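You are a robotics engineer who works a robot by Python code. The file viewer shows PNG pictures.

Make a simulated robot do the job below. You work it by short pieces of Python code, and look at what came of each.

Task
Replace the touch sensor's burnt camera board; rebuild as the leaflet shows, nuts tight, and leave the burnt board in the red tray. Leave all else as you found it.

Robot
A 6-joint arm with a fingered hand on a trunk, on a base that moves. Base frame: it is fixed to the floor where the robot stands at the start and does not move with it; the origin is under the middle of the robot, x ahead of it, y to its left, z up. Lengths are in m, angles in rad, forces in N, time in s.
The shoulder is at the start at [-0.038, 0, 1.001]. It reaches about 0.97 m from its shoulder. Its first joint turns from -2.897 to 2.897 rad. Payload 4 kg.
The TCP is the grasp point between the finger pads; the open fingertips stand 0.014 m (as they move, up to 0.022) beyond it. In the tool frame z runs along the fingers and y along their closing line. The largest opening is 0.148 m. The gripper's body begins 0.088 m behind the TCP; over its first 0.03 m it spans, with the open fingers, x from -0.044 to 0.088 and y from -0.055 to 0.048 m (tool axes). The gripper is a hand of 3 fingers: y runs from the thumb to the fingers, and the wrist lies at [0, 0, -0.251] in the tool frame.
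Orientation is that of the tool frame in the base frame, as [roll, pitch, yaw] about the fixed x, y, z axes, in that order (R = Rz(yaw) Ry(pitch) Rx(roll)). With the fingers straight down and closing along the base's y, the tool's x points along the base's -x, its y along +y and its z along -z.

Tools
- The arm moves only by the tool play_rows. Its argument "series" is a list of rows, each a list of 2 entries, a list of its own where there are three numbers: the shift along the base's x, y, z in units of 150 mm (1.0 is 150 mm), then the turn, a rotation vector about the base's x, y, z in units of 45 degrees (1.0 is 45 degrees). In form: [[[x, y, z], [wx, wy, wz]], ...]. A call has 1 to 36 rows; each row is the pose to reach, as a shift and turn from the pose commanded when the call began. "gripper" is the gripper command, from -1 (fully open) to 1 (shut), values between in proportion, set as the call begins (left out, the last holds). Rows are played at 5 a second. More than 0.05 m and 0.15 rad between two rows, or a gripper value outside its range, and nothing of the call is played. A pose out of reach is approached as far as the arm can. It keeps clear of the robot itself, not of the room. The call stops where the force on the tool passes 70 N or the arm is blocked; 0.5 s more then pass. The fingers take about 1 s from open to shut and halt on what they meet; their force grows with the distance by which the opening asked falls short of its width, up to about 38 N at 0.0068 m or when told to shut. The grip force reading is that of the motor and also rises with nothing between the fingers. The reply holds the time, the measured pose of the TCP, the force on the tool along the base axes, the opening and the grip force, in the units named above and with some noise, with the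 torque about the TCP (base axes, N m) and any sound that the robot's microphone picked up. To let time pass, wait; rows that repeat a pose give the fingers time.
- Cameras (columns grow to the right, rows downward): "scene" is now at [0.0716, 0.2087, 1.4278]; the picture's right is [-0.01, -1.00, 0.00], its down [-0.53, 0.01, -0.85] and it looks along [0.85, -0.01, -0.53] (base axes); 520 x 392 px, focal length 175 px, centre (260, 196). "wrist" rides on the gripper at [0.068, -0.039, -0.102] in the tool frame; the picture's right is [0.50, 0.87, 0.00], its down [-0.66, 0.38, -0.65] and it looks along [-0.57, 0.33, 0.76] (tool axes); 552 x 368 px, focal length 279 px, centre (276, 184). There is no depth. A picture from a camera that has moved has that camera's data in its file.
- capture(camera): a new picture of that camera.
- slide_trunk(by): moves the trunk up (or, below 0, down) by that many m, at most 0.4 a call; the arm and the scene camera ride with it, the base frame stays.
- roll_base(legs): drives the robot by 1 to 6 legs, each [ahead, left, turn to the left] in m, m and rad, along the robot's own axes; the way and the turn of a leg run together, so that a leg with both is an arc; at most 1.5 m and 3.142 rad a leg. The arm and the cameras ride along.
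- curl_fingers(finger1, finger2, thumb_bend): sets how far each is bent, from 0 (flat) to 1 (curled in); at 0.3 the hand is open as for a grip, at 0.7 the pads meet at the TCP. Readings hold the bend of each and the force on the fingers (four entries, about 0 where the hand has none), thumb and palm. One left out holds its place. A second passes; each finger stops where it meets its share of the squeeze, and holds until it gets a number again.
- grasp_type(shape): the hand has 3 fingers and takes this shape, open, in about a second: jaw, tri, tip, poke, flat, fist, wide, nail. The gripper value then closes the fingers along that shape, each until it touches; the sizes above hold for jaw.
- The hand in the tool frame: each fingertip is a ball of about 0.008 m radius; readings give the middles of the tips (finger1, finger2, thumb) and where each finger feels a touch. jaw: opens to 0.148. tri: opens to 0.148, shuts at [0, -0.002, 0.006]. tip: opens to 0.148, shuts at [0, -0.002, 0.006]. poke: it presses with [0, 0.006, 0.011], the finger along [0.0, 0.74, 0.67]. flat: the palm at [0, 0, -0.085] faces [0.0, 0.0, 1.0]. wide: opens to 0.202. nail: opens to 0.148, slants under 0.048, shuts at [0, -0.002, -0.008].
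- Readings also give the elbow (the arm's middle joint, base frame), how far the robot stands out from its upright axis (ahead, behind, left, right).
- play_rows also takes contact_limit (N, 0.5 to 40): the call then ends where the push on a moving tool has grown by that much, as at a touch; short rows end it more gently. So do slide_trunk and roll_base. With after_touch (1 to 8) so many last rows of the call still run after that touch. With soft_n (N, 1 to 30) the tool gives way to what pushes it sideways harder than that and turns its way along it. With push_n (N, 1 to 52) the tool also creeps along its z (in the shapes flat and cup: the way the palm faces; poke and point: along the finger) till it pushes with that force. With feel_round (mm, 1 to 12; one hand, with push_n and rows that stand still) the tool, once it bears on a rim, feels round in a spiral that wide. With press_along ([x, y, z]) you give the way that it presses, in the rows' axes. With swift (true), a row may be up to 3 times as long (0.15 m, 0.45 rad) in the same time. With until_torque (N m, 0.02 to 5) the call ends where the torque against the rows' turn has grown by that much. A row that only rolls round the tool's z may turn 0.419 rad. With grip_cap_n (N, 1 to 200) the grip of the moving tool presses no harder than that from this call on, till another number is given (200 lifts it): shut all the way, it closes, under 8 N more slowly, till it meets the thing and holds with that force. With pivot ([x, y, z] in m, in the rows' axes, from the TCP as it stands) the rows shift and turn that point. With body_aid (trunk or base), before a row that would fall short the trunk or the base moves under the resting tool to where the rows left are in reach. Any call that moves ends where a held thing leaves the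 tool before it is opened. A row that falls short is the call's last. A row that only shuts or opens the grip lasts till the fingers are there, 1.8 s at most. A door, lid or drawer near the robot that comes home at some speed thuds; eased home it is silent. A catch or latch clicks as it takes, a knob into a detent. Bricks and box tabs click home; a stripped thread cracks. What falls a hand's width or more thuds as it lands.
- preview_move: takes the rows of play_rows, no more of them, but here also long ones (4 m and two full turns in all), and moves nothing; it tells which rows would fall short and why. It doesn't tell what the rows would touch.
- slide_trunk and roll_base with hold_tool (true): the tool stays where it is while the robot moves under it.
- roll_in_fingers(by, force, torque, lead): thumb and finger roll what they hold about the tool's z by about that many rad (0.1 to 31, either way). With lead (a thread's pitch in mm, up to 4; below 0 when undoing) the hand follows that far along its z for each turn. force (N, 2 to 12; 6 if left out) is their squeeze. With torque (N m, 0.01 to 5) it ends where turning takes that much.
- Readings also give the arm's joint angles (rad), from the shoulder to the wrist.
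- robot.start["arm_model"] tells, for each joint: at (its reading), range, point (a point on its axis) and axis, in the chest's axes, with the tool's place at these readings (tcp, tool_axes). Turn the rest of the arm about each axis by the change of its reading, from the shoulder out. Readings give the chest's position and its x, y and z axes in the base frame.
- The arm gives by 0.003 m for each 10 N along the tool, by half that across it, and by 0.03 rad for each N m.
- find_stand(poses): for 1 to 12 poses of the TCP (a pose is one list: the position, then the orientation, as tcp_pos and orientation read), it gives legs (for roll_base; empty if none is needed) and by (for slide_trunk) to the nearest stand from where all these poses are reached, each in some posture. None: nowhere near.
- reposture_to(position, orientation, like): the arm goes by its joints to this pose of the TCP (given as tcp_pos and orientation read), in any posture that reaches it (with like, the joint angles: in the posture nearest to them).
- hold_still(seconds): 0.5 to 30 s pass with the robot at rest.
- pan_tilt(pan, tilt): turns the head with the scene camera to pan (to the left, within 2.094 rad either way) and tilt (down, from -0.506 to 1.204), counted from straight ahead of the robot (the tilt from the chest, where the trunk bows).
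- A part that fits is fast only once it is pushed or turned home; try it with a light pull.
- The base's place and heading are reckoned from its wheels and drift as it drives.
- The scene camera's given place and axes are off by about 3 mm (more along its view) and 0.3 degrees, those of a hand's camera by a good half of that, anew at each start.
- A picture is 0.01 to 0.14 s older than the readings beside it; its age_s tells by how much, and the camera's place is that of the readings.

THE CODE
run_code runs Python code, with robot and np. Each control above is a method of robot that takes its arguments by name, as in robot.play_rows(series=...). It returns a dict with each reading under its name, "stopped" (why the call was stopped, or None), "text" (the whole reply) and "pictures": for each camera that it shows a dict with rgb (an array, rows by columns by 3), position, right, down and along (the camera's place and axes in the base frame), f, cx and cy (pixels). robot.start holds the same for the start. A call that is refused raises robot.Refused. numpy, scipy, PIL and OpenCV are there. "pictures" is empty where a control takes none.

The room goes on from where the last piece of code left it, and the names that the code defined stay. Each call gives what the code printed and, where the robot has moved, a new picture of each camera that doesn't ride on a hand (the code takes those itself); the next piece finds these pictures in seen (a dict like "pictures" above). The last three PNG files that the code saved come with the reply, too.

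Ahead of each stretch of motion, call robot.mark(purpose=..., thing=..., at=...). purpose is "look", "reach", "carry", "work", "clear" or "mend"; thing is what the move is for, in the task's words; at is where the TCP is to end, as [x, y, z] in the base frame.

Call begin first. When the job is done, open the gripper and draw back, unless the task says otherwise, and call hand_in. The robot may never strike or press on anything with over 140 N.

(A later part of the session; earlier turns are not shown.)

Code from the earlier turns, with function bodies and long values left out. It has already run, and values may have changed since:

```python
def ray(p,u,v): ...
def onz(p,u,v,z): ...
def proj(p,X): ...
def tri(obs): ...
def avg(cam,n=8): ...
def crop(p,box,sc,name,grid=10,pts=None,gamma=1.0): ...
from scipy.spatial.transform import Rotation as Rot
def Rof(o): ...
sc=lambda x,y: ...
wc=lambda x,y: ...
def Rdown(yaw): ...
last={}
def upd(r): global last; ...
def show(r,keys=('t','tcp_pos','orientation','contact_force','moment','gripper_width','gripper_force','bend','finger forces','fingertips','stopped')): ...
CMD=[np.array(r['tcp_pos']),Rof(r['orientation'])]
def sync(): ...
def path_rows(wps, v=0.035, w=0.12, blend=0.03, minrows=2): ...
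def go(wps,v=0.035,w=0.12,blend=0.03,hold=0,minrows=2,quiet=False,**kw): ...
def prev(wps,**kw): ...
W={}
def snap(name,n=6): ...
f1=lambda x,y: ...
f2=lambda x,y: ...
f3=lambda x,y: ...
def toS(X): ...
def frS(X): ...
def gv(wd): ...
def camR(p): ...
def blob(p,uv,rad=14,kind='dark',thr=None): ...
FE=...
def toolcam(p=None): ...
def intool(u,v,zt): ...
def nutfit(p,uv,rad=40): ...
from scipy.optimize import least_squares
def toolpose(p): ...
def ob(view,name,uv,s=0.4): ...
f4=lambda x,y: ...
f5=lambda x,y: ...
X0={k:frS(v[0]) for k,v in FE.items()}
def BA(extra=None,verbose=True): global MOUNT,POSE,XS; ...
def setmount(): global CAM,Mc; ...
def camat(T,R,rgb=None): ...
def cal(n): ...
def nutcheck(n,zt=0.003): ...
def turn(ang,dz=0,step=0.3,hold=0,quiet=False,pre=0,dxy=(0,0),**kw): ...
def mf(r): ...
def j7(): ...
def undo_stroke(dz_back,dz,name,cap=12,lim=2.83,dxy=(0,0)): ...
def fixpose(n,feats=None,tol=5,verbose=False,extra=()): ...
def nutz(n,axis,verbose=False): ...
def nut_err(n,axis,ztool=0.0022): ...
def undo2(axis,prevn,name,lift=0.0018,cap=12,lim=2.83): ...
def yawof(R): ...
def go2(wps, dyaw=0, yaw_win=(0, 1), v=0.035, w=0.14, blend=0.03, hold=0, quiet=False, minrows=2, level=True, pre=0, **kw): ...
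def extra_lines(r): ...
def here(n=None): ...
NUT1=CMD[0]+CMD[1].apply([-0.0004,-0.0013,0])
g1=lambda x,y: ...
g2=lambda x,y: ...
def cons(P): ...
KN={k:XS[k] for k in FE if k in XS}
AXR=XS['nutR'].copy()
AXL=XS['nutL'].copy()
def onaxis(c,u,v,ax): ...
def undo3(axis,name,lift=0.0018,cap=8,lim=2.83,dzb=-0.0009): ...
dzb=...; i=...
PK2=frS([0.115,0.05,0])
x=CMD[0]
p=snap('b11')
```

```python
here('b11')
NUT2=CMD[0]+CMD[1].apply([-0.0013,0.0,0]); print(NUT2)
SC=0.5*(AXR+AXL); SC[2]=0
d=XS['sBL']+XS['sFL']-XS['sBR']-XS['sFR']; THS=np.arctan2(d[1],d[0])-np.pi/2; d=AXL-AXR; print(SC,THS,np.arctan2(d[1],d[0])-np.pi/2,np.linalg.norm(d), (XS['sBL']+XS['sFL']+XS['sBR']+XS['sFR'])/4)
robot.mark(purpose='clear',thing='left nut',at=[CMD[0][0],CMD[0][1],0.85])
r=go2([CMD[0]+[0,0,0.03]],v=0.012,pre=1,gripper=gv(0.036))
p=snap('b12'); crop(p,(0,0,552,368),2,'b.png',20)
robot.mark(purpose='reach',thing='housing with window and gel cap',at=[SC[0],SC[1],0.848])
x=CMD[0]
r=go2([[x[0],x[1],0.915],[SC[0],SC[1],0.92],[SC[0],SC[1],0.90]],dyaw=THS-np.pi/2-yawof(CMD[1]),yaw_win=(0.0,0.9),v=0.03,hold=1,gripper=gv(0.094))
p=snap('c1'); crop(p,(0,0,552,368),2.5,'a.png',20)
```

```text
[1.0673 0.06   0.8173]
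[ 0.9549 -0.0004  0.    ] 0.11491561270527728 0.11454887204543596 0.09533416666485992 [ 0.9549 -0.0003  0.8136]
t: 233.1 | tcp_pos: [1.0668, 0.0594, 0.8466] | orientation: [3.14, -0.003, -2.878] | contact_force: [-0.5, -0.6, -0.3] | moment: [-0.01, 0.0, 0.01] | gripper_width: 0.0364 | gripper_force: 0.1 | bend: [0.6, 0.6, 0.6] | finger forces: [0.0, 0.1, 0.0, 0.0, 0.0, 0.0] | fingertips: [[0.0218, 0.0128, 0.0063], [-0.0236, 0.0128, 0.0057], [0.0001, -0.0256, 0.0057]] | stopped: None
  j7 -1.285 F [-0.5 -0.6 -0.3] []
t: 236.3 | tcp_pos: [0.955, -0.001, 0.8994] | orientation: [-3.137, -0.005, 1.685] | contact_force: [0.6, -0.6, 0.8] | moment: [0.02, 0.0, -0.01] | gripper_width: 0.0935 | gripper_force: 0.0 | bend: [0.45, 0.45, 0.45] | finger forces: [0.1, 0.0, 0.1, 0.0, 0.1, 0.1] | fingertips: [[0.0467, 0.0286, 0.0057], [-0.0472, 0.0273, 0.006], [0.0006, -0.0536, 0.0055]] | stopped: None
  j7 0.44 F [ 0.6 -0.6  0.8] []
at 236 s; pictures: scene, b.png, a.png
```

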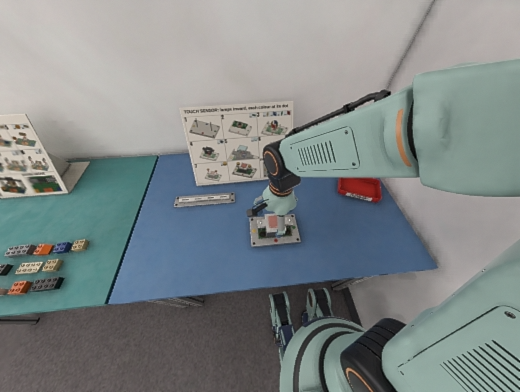

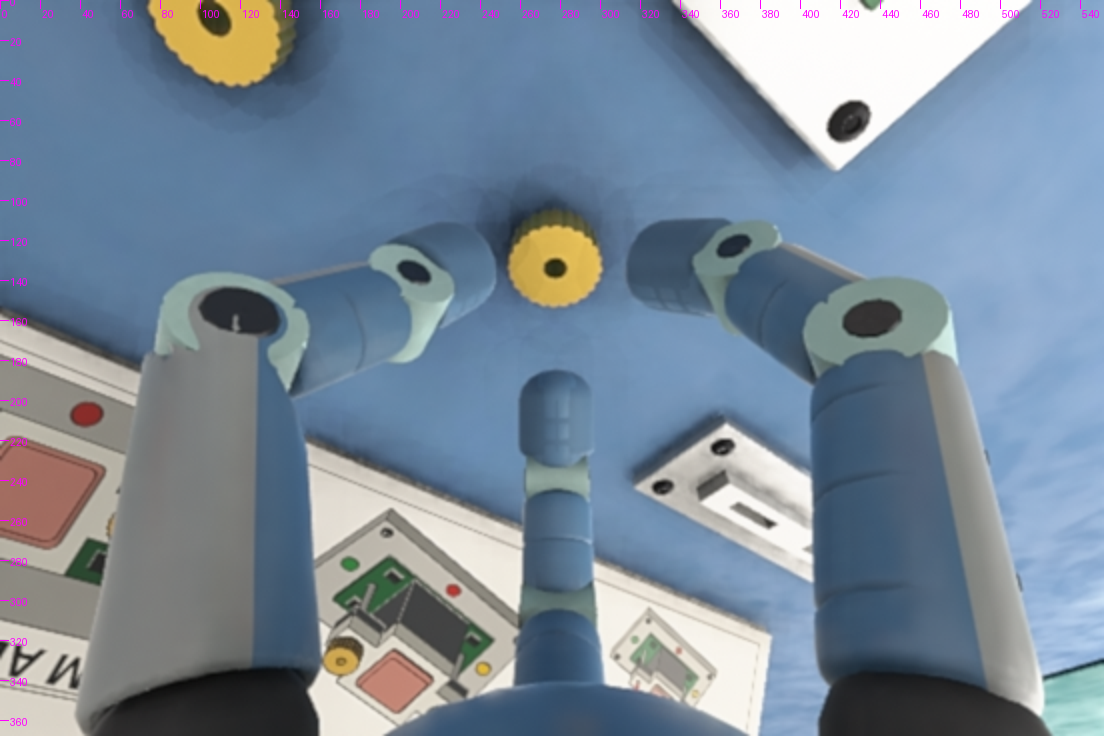

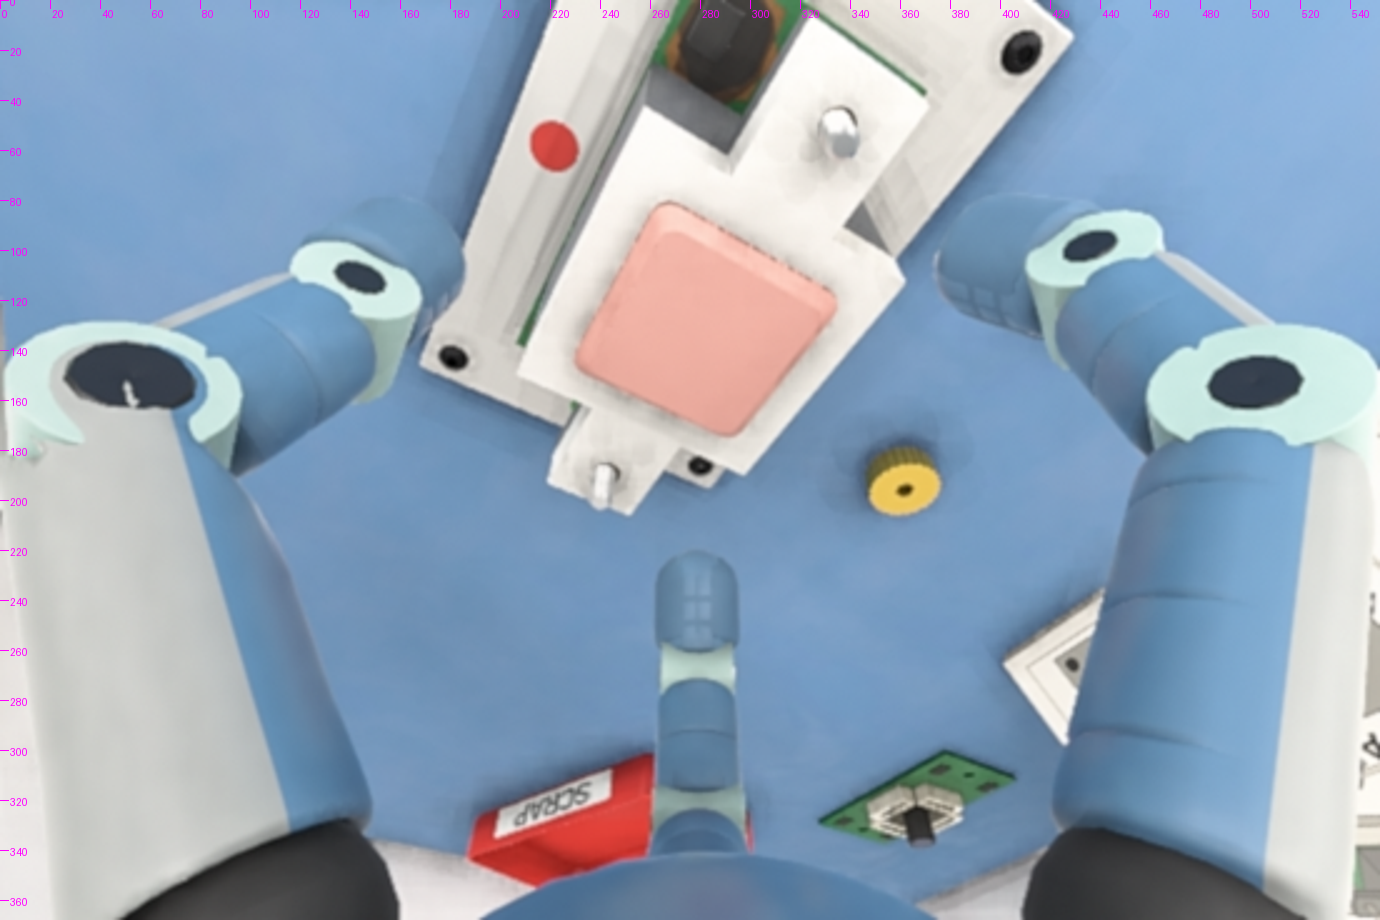

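```python
c=fixpose('c1',verbose=True); here('c1'); print(CMD[0],CMD[1].as_euler('xyz'))
for k in('sBL','sFR','sBR','red'):
    b=blob(W['c1'],proj(c,KN[k]),kind=FE[k][1]); print(k,b,proj(c,KN[k])); 
    if k!='sBR': ob('c1',k,b[0],.3)
X0['nut1']=np.r_[NUT1[:2],0.814]; X0['nut2']=np.r_[NUT2[:2],0.814]
ob('c1','nut1',blob(W['c1'],(362,196),rad=8)[0],.4); ob('a18','nut1',blob(W['a18'],(276.5,131),rad=10)[0],.4); ob('a17','nut1',blob(W['a17'],(276,163.3),rad=12)[0],.4); ob('b11','nut1',(66.8,23.5),.6)
ob('b11','nut2',blob(W['b11'],(277.6,165.8),rad=12)[0],.4); ob('b12','nut2',blob(W['b12'],(277.6,134),rad=10)[0],.4)
ob('b11','sBL',blob(W['b11'],(454.5,83),rad=22)[0],.5); ob('b12','sBL',blob(W['b12'],(424,60.5),rad=20)[0],.5); ob('b11','plateBL',(445,111.3),.7); ob('b12','plateBL',(418.3,85.3),.7)
BA(cons); setmount(); KN={k:XS[k] for k in FE if k in XS}; print(XS['nut1'],XS['nut2'],XS['nutR'],XS['nutL'],XS['green'])
here('c1')
r=go2([[SC[0],SC[1],0.848]],dyaw=THS-np.pi/2-yawof(CMD[1]),v=0.012,contact_limit=4,hold=1)
p=snap('c2'); crop(p,(0,0,552,368),2.5,'a.png',20); fixpose('c2',verbose=True); print(POSE['c2'][0])
```

```text
sFR [-0.3408 -1.1019] 1.2
    sBR [-0.5762 -0.818 ] 1.14
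    sBL [-0.6314 -1.4032] 1.31
    red [-0.6616 -0.9978] 1.03
  fix c1 ['sFR', 'sBR', 'red'] [ 0.571  -0.129   0.4728 -0.4819 -0.2987  0.3276] 0.6900656066845083
[ 0.9553 -0.0016  0.9   ] [-3.1387 -0.0038  1.6868]
sBL (array([408.5472,  21.0926]), np.float64(210.25), False) [408.5408  21.4497]
sFR (array([181.4262, 143.1929]), np.float64(81.1875), False) [181.293 143.4  ]
sBR (array([280.0751, 186.5589]), np.float64(53.1875), False) [280.2036 186.5862]
red (array([221.6067,  58.4533]), np.float64(291.0625), False) [221.7112  58.4217]
mount [-0.6314 -1.8918 -0.3109 -1.5398  0.206  -1.3757] rms 0.1489629317531476
   a1 [ 0.9917 -0.1399  0.9507] [-0.2078 -0.2329  0.2088 -0.265  -0.0796  0.377 ]
   a17 [ 1.0767 -0.0314  0.8177] [ 0.0111  0.2596 -0.067   0.0032 -0.0015 -0.0051]
   a18 [ 1.0761 -0.0313  0.8476] [-0.3718 -0.4816 -0.0887 -0.1215  0.0967  0.0044]
   a2 [ 0.9619 -0.0515  0.9411] [ 0.5043  0.4899 -0.2886 -0.1348 -0.3391 -0.059 ]
   a3 [ 0.9604 -0.0452  0.9044] [ 0.0157 -0.4444  0.0864  0.4483  0.2882 -0.1246]
   a4 [ 0.9602 -0.0474  0.8859] [-0.4226  0.1745 -0.1093  0.1294  0.2903  0.0124]
   a5 [ 0.9543 -0.0506  0.8869] [ 0.5238  0.0477 -0.2017  0.0204 -0.1459  0.0813]
   a9 [ 0.9602 -0.0467  0.8863] [-0.2162 -0.1624 -0.0164 -0.1105  0.1733 -0.1729]
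   b1 [0.9494 0.0481 0.9003] [-0.2987  0.5063  0.0274  0.2239  0.0283  0.0629]
   b11 [1.0664 0.0595 0.8175] [ 0.3307 -0.123   0.2021 -0.0539  0.0295  0.1174]
   b12 [1.0663 0.059  0.8469] [-0.3241 -0.1048 -0.1271 -0.0525 -0.0041  0.2257]
   c1 [ 0.9552 -0.0014  0.8999] [ 0.5612  0.0947  0.3933 -0.0182 -0.4102  0.0515]
[ 1.0744 -0.032   0.8164] [1.067  0.059  0.8155] [ 0.9604 -0.0477  0.8842] [0.9493 0.0475 0.8844] [ 0.9632 -0.0714  0.8125]
t: 238.8 | tcp_pos: [0.9549, -0.0007, 0.848] | orientation: [-3.137, -0.005, 1.685] | contact_force: [-0.4, -0.6, 0.3] | moment: [0.03, -0.02, 0.0] | gripper_width: 0.0935 | gripper_force: 0.1 | bend: [0.45, 0.45, 0.45] | finger forces: [0.1, 0.1, 0.1, 0.0, 0.0, 0.1] | fingertips: [[0.0467, 0.0286, 0.0057], [-0.0472, 0.0273, 0.006], [0.0006, -0.0536, 0.0055]] | stopped: None
  j7 0.45 F [-0.4 -0.6  0.3] []
    sFR [-0.2144  0.124 ] 1.32
    sBL [-1.2385  1.1593] 1.37
    green [-0.6306  0.2997] 0.06
    red [-0.2939  0.6685] 1.03
  fix c2 ['red'] [-0.0364  0.2955 -0.1382  0.0954 -0.0415 -0.1113] 0.1706702729453961
[ 0.9552 -0.0007  0.8479]
at 239 s; pictures: scene, a.png
```

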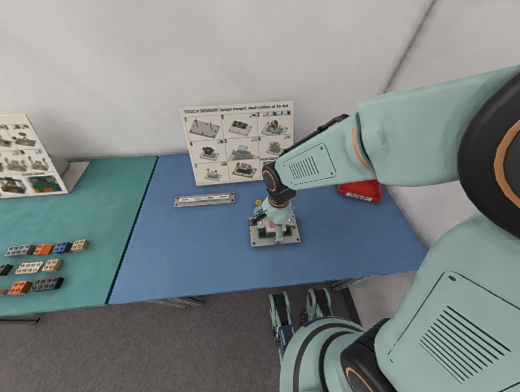

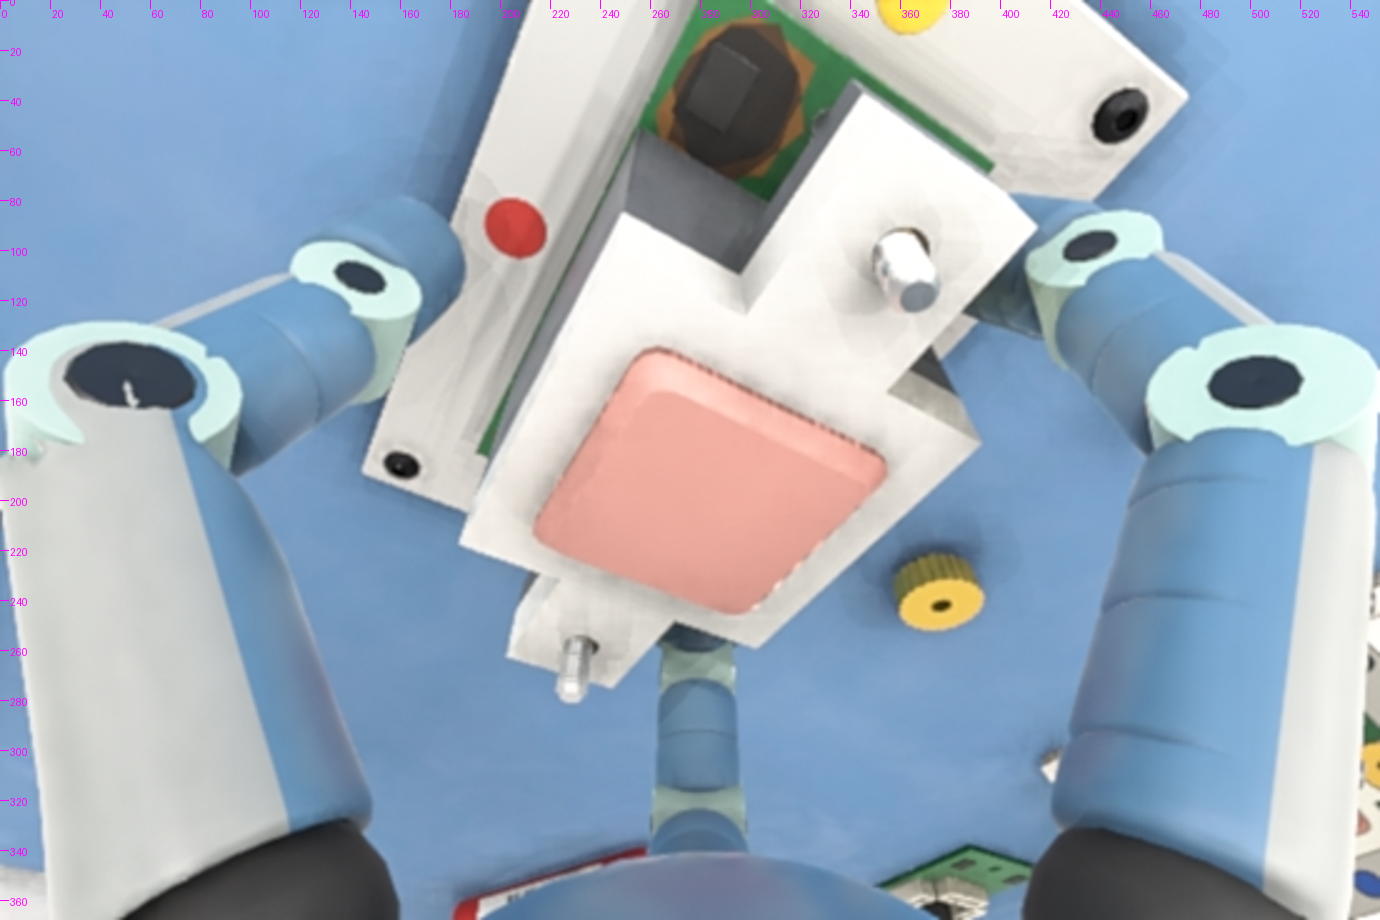

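```python
def fixpose(n,feats=None,tol=5,verbose=False,extra=()):
    p=W[n]; T0,R0=toolpose(p); c=camat(T0,R0,p['rgb']); L=[]
    for k in (KN if feats is None else feats):
        X=KN[k]; uv=proj(c,X); dep=(X-c['position'])@c['along']
        if dep<0.05 or not(8<uv[0]<544 and 8<uv[1]<360): continue
        kind=FE[k][1]; rr=(0.0045 if kind=='dark' else 0.006)*278.7/dep
        b=blob(p,uv,rad=int(rr*1.6+5),kind=kind)
        if b is None or b[2]: continue
        d=(X-c['position']); d/=np.linalg.norm(d); area=np.pi*rr**2*abs(d[2])/(d@c['along'])
        if verbose>1: print('   ',k,b[0]-uv,round(b[1]/area,2))
        if np.linalg.norm(b[0]-uv)<tol and 0.86<b[1]/area<1.25: L.append((k,X,b[0],0.3))
    L+=list(extra)
    def res(x):
        cc=camat(T0+x[:3],Rot.from_rotvec(x[3:])*R0)
        return np.concatenate([(proj(cc,X)-uv)/s for k,X,uv,s in L]+[x[:3]/0.0005,x[3:]/0.0015])
    s=least_squares(res,np.zeros(6),x_scale=0.001,loss='soft_l1',f_scale=2); x=s.x
    POSE[n]=(T0+x[:3],Rot.from_rotvec(x[3:])*R0)
    if verbose: print('  fix',n,[l[0] for l in L],x*1000,np.abs(res(x)[:-6]).max().round(1) if L else None,POSE[n][0],POSE[n][1].as_euler('xyz'))
    return cal(n)
SC=0.5*(XS['nutR']+XS['nutL']); SC[2]=0; AXR=XS['nutR'].copy(); AXL=XS['nutL'].copy()
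def still(n=4,**kw):
    r=upd(robot.play_rows(series=[[[0,0,0],[0,0,0]]]*n,**kw)); show(r); print('  F',mf(r),extra_lines(r)); return r
r=still(4,gripper=1,grip_cap_n=8)
p=snap('c3'); crop(p,(0,0,552,368),2.5,'a.png',20); fixpose('c3',verbose=True);
```

```text
t: 241.2 | tcp_pos: [0.9547, -0.0008, 0.848] | orientation: [-3.138, -0.002, 1.689] | contact_force: [0.2, 0.5, -0.8] | moment: [0.02, -0.01, 0.0] | gripper_width: 0.0632 | gripper_force: 7.6 | bend: [0.52, 0.52, 0.54] | finger forces: [6.8, 7.1, 0.1, 0.0, 5.6, 0.0] | fingertips: [[0.0367, 0.0207, 0.0062], [-0.0359, 0.0198, 0.0057], [0.0, -0.0357, 0.0048]] | stopped: None
  F [ 0.07 -0.05  0.08] ['touch: [[0.0308, 0.0204, 0.0055], [-0.0311, 0.0201, 0.0058], [-0.0007, -0.031, 0.0061]]']
  fix c3 ['sFR', 'sBL', 'red'] [-0.0396  0.4793  0.3015  0.4579  0.0858  0.0544] 1.2 [ 0.955  -0.0007  0.8483] [-3.1379 -0.003   1.6892]
at 241 s; pictures: scene, a.png
```

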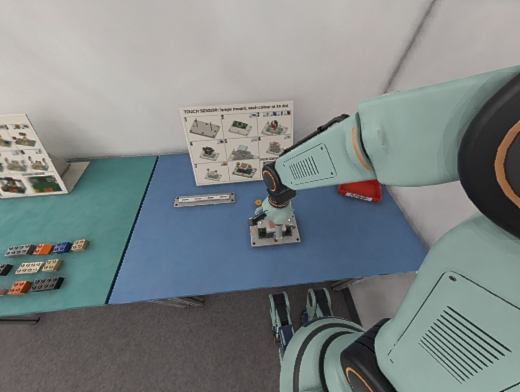

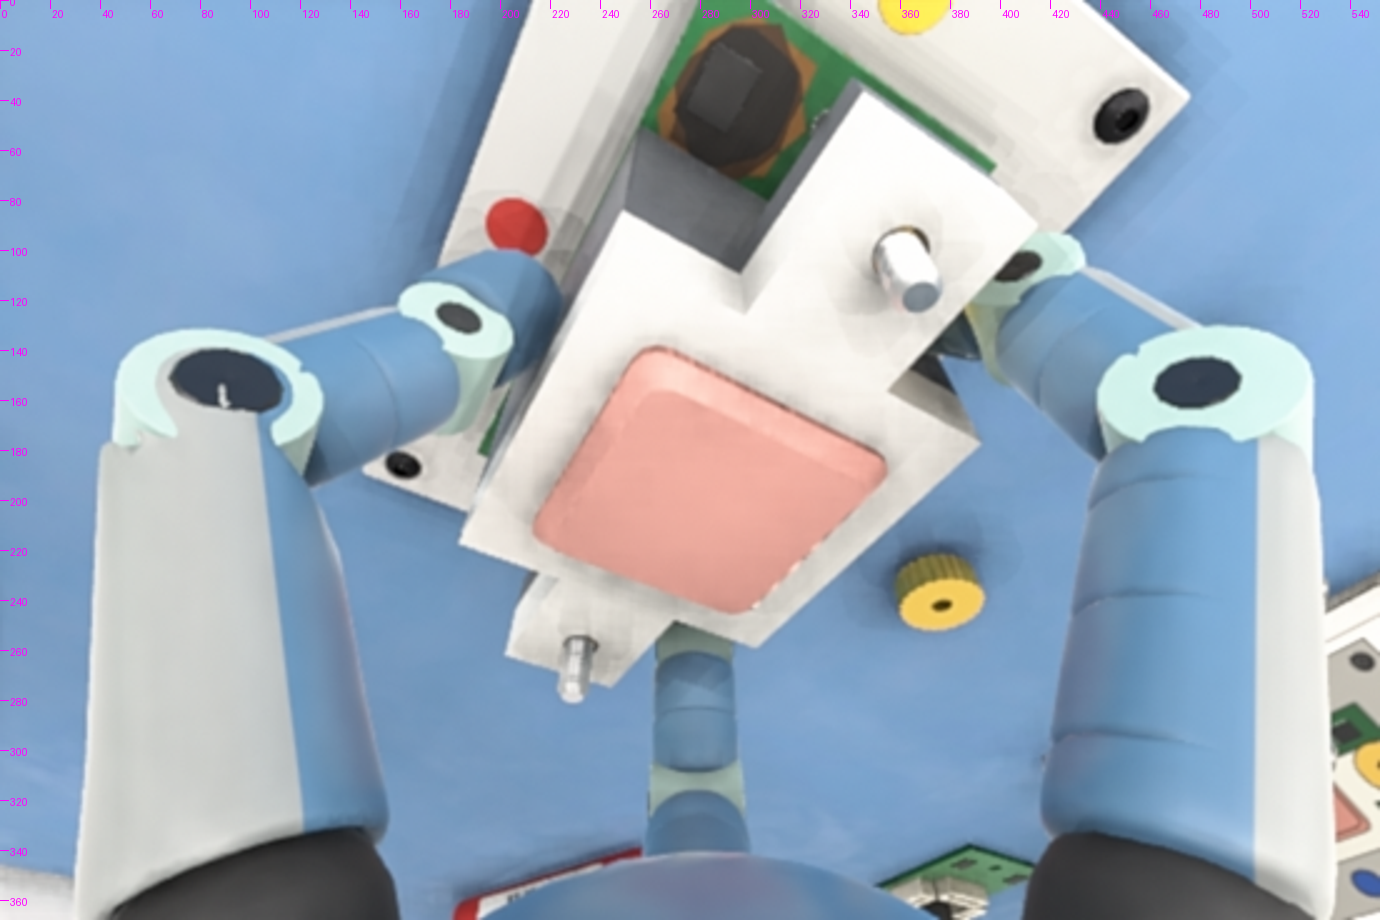

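```python
here('c3')
robot.mark(purpose='carry',thing='housing with window and gel cap',at=[CMD[0][0],CMD[0][1],0.925])
r=go2([CMD[0]+[0,0,0.02]],v=0.004,contact_limit=6,level=False)
p=snap('c4'); crop(p,(0,0,552,368),2.5,'a.png',20); fixpose('c4',verbose=True);
```

```text
t: 243.1 | tcp_pos: [0.9553, 0.0005, 0.8672] | orientation: [-3.138, -0.002, 1.689] | contact_force: [-1.1, -0.4, -1.2] | moment: [0.04, 0.02, -0.04] | gripper_width: 0.0627 | gripper_force: 8.2 | bend: [0.51, 0.52, 0.54] | finger forces: [6.9, 7.1, 0.0, 0.0, 5.2, 0.0] | fingertips: [[0.0367, 0.0207, 0.0062], [-0.0359, 0.0198, 0.0057], [0.0, -0.0357, 0.0048]] | stopped: None
  j7 0.445 F [-1.1 -0.4 -1.2] ['touch: [[0.0308, 0.0213, 0.0061], [-0.0312, 0.0196, 0.0056], [-0.0004, -0.0296, 0.0058]]']
  fix c4 ['sBL', 'red'] [ 0.4377 -0.3945  0.3717  0.0528 -0.2957 -0.5715] 0.4 [ 0.9552 -0.0007  0.868 ] [-3.1389 -0.0036  1.6894]
at 243 s; pictures: scene, a.png
```

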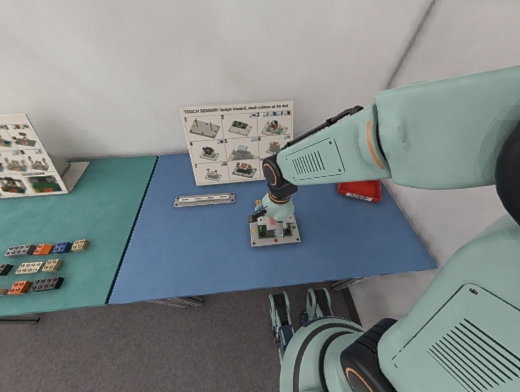

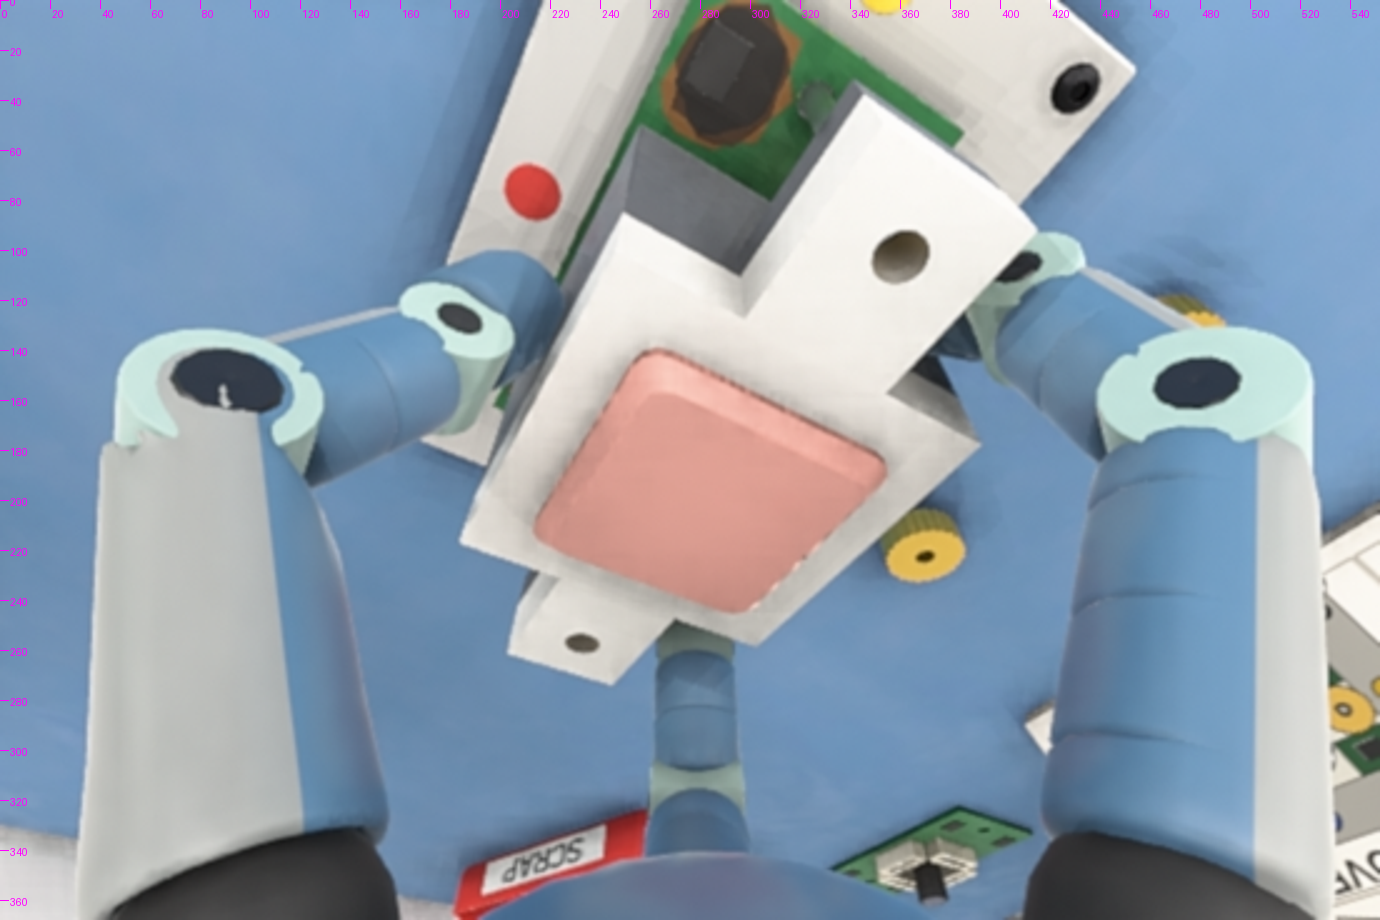

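```python
r=go2([CMD[0]+[0,0,0.058]],v=lambda s,L:np.where(s<0.022,0.005,0.012),level=False)
p=snap('c5'); crop(p,(0,0,552,368),2.5,'a.png',20); fixpose('c5',verbose=True);
s=avg('scene',6); crop(s,(235,165,325,255),10,'b.png')
```

```text
t: 245.3 | tcp_pos: [0.9558, 0.0013, 0.927] | orientation: [-3.138, -0.002, 1.689] | contact_force: [-0.6, -0.5, -1.9] | moment: [-0.01, -0.03, 0.01] | gripper_width: 0.0627 | gripper_force: 7.8 | bend: [0.51, 0.52, 0.55] | finger forces: [7.9, 8.3, 0.1, 0.1, 4.7, 0.0] | fingertips: [[0.0367, 0.0207, 0.0062], [-0.0351, 0.0209, 0.0056], [-0.0002, -0.0359, 0.004]] | stopped: None
  j7 0.438 F [-0.6 -0.5 -1.9] ['touch: [[0.0312, 0.021, 0.0064], [-0.0311, 0.0207, 0.006], [0.0002, -0.0302, 0.0047]]']
  fix c5 ['sBL', 'red'] [ 0.0463 -0.7587  0.067  -0.6323 -0.0249 -0.1274] 0.2 [ 0.9545 -0.0003  0.9265] [-3.1382 -0.0026  1.6882]
at 245 s; pictures: scene, a.png, b.png
```

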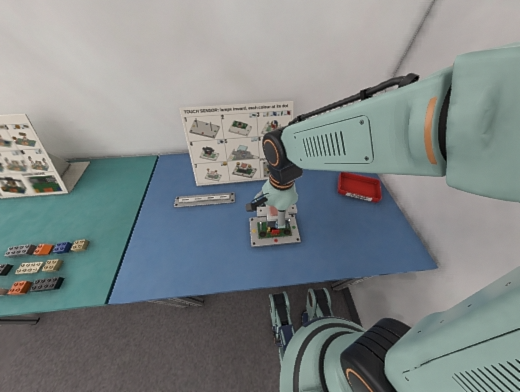

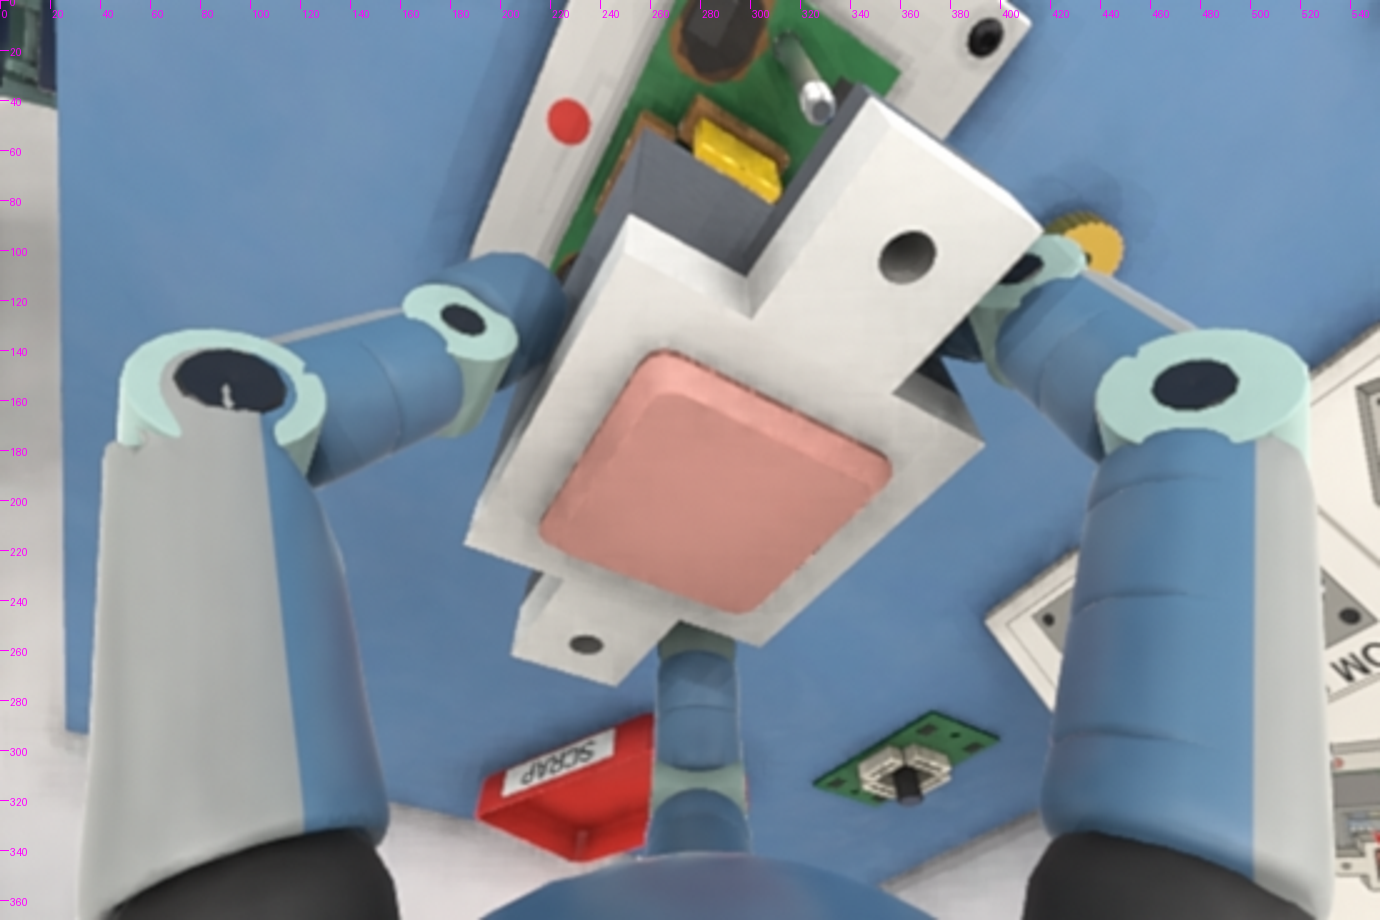

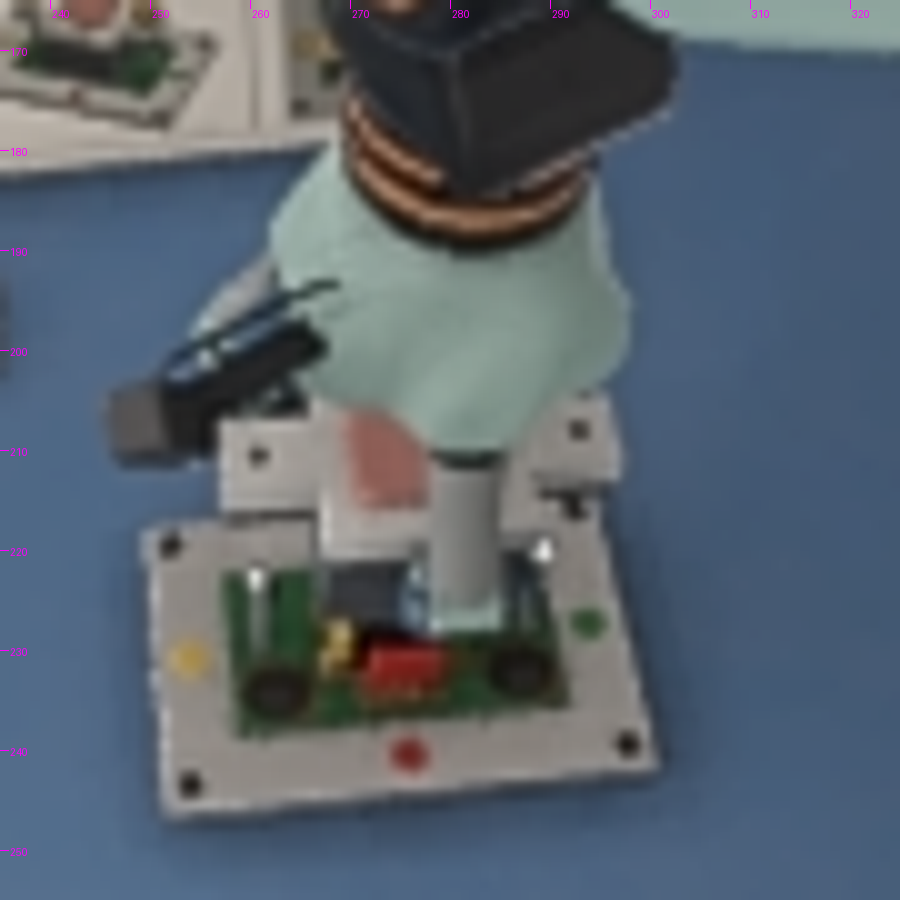

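```python
here('c5')
PKS=frS([0.04,-0.195,0])
robot.mark(purpose='carry',thing='housing with window and gel cap',at=[PKS[0],PKS[1],0.834])
r=go2([[PKS[0],PKS[1],0.927],[PKS[0],PKS[1],0.843]],v=0.022,blend=0.06,level=False)
snap('c6',2)
r=go2([CMD[0]+[0,0,-0.014]],v=0.002,contact_limit=2.5,level=False)
p=snap('c7'); crop(p,(0,0,552,368),2.5,'a.png',20); print(toolpose(p)[0])
```

```text
t: 248.5 | tcp_pos: [1.0208, -0.1925, 0.8422] | orientation: [-3.138, -0.002, 1.689] | contact_force: [-0.1, 0.5, -2.2] | moment: [-0.01, 0.01, 0.03] | gripper_width: 0.0618 | gripper_force: 7.6 | bend: [0.51, 0.52, 0.55] | finger forces: [8.2, 8.3, 0.0, 0.1, 3.8, 0.0] | fingertips: [[0.0367, 0.0207, 0.0062], [-0.0351, 0.0209, 0.0056], [0.0009, -0.0347, 0.0049]] | stopped: None
  j7 -0.236 F [-0.1  0.5 -2.2] ['touch: [[0.0318, 0.0214, 0.0055], [-0.0299, 0.0211, 0.0058], [0.0001, -0.0296, 0.0049]]']
t: 250.6 | tcp_pos: [1.0204, -0.192, 0.8328] | orientation: [-3.138, -0.002, 1.689] | contact_force: [-0.3, 0.7, -1.3] | moment: [-0.01, -0.01, 0.03] | gripper_width: 0.0618 | gripper_force: 7.7 | bend: [0.51, 0.52, 0.55] | finger forces: [8.3, 8.4, 0.0, 0.1, 3.3, 0.0] | fingertips: [[0.0373, 0.0223, 0.0063], [-0.0351, 0.0209, 0.0056], [0.0009, -0.0347, 0.0049]] | stopped: stopped in row 8: the force on the tool changed by as much as was asked; the commanded pose now lies on the row's line, as far along as the tool got
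  j7 -0.237 F [-0.3  0.7 -1.3] ['touch: [[0.0319, 0.0224, 0.0057], [-0.0305, 0.021, 0.0062], [0.0004, -0.0293, 0.0056]]', "stopped in row 8: the force on the tool changed by as much as was asked; the commanded pose now lies on the row's line, as far along as the tool got"]
[ 1.0205 -0.192   0.8327]
at 251 s; pictures: scene, a.png
```

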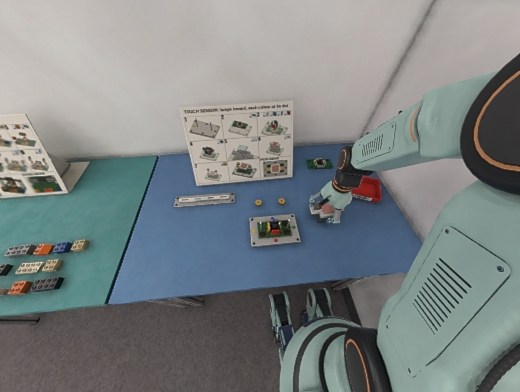

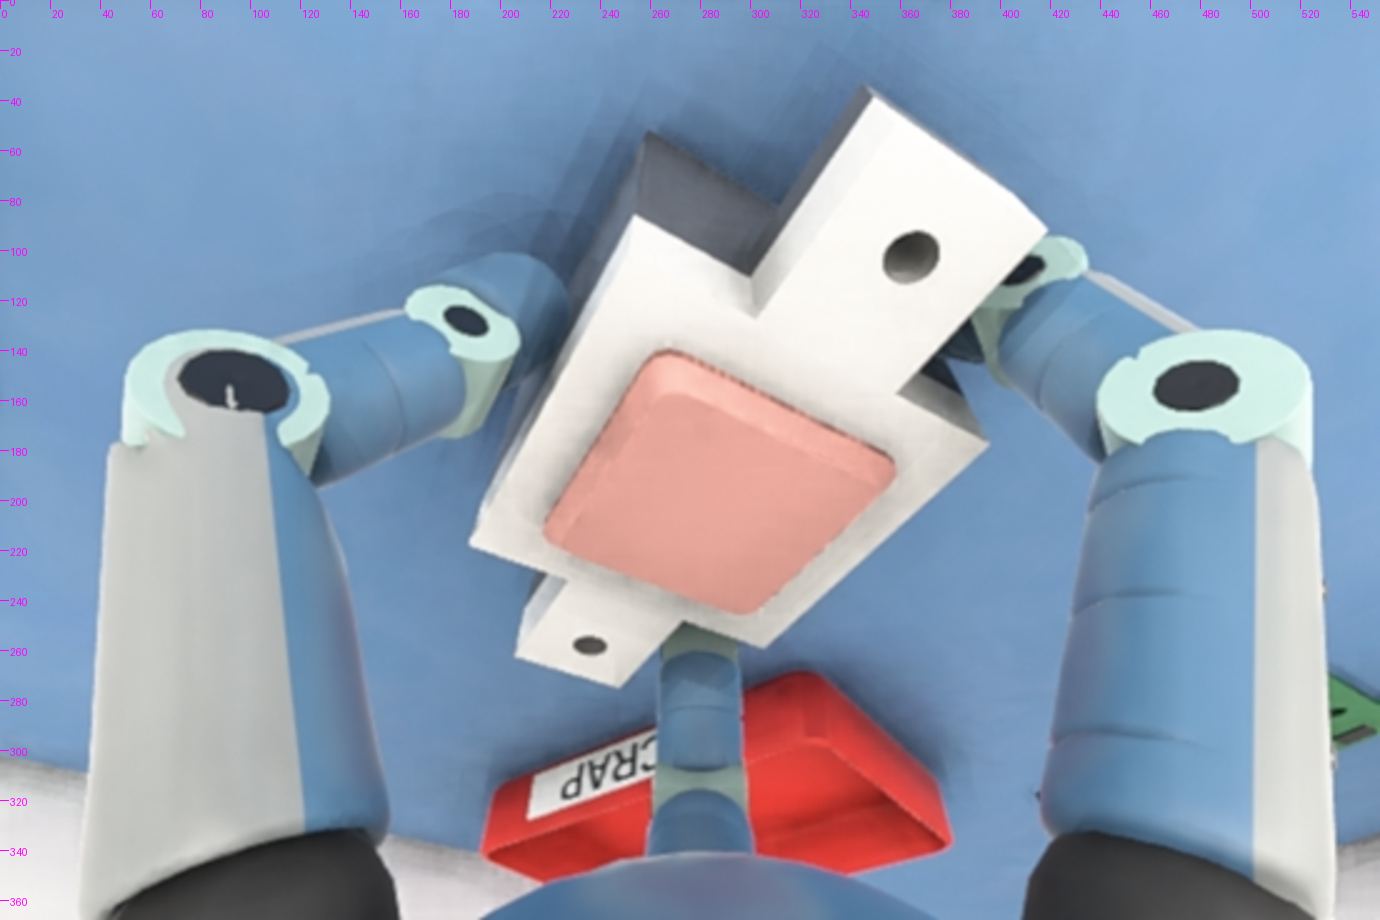

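```python
here('c7'); STK=(CMD[0].copy(),CMD[1])
robot.mark(purpose='clear',thing='housing with window and gel cap',at=[CMD[0][0],CMD[0][1],0.89])
r=go2([CMD[0]+[0,0,0.055]],v=0.015,pre=1,gripper=gv(0.094),level=False)
p=snap('c8'); crop(p,(0,0,552,368),2,'b.png',20)
robot.mark(purpose='reach',thing='blue lamp board',at=[SC[0]+0.02,SC[1],0.85])
x=CMD[0]
r=go2([[x[0],x[1]+0.03,0.91],[SC[0]+0.02,SC[1],0.91]],v=0.035,hold=1)
p=snap('d1'); crop(p,(0,0,552,368),2.5,'a.png',20); fixpose('d1',verbose=True);
```

```text
t: 253.0 | tcp_pos: [1.0212, -0.1934, 0.8869] | orientation: [-3.137, -0.004, 1.684] | contact_force: [0.2, 0.1, 0.0] | moment: [0.01, -0.03, 0.03] | gripper_width: 0.0948 | gripper_force: 0.0 | bend: [0.44, 0.44, 0.45] | finger forces: [0.0, 0.0, 0.0, 0.0, 0.0, 0.1] | fingertips: [[0.0471, 0.0281, 0.0062], [-0.0485, 0.0279, 0.0059], [-0.0001, -0.0542, 0.0066]] | stopped: None
  j7 -0.23 F [0.2 0.1 0. ] []
t: 254.9 | tcp_pos: [0.974, 0.0001, 0.9105] | orientation: [-3.139, 0.001, 1.685] | contact_force: [-0.2, 0.4, 0.2] | moment: [0.01, -0.02, 0.01] | gripper_width: 0.0948 | gripper_force: 0.0 | bend: [0.44, 0.44, 0.45] | finger forces: [0.0, 0.0, 0.0, 0.0, 0.0, 0.0] | fingertips: [[0.0471, 0.0281, 0.0062], [-0.0485, 0.0279, 0.0059], [-0.0001, -0.0542, 0.0066]] | stopped: None
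  j7 0.419 F [-0.2  0.4  0.2] []
  fix d1 ['sBR', 'red', 'blue'] [ 0.79   -0.4649  0.3121 -0.4091 -0.5516  0.1007] 0.4 [ 0.9739 -0.0011  0.9106] [-3.1404  0.0022  1.6872]
at 255 s; pictures: scene, b.png, a.png
```

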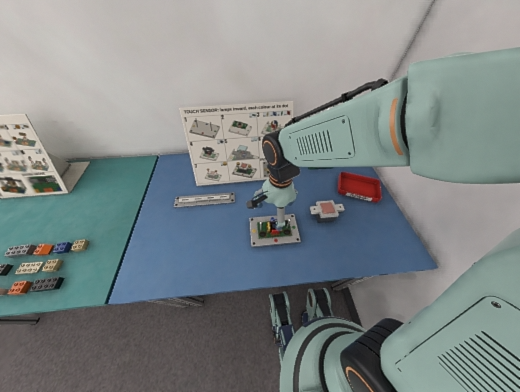

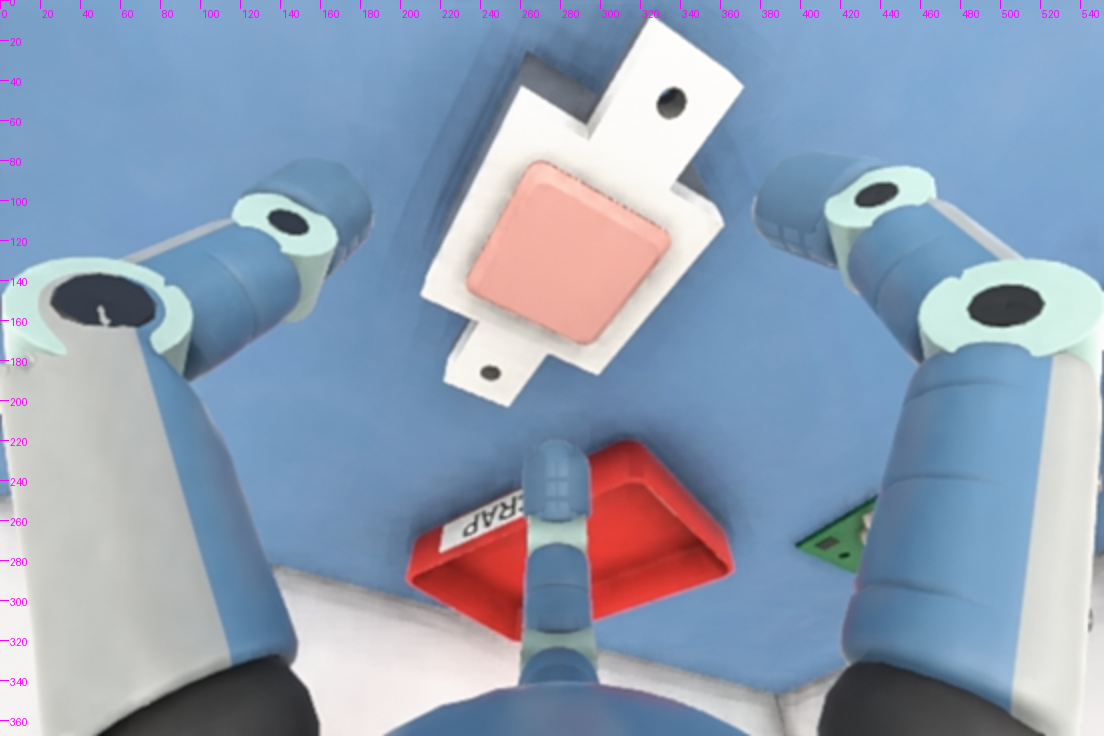

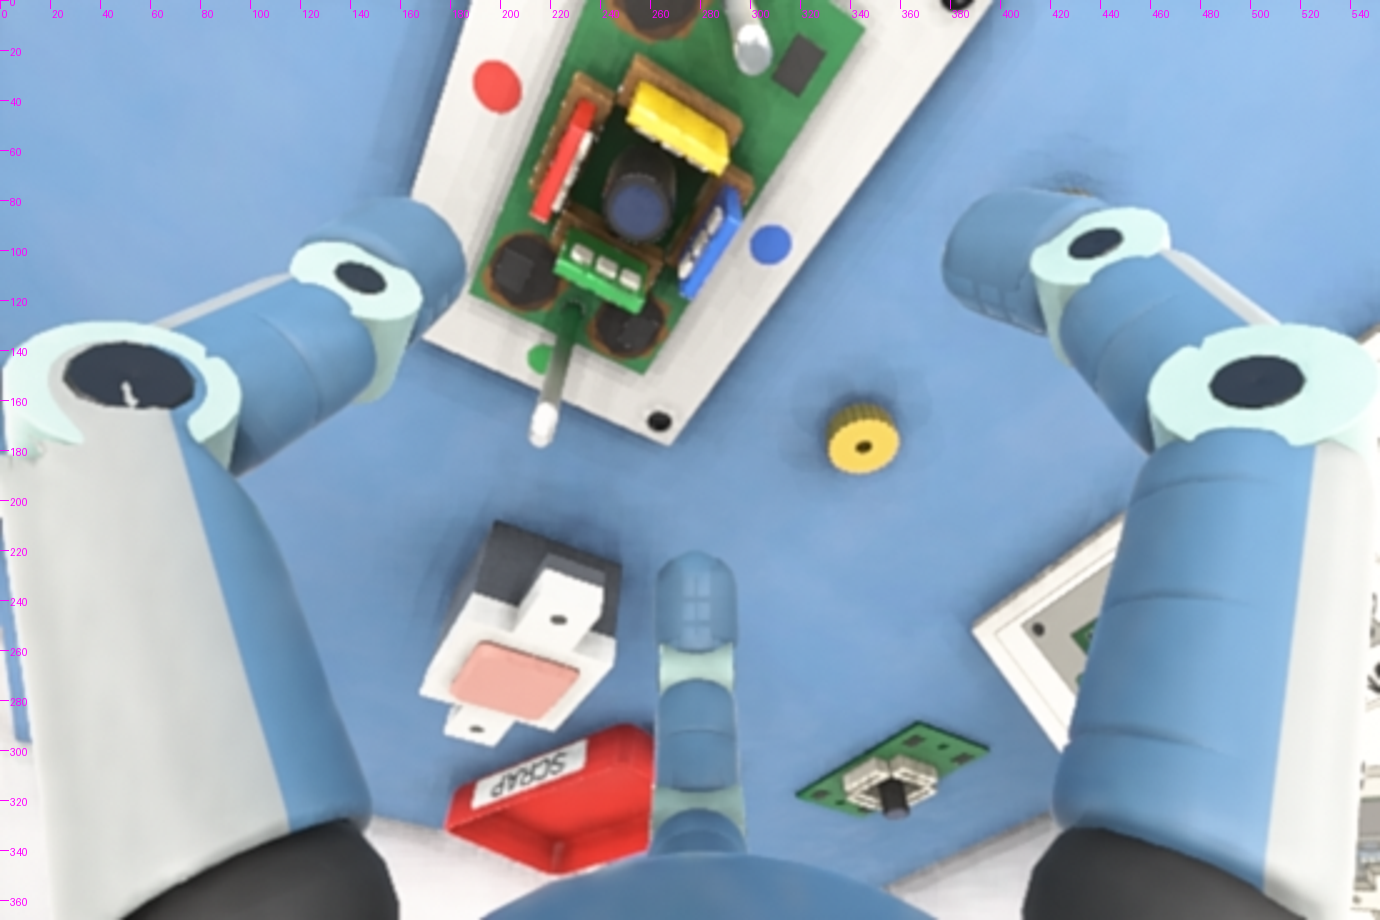

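```python
W['d1']['rgb']=avg('wrist',16)['rgb']
crop(W['d1'],(200,10,315,135),10,'a.png',5,gamma=0.8)
crop(W['c5'],(235,5,345,95),10,'b.png',5,gamma=0.8)
s3=avg('scene',16); crop(s3,(245,205,305,250),20,'c.png',5,gamma=0.7)
```

```text
at 255 s; pictures: a.png, b.png, c.png
```

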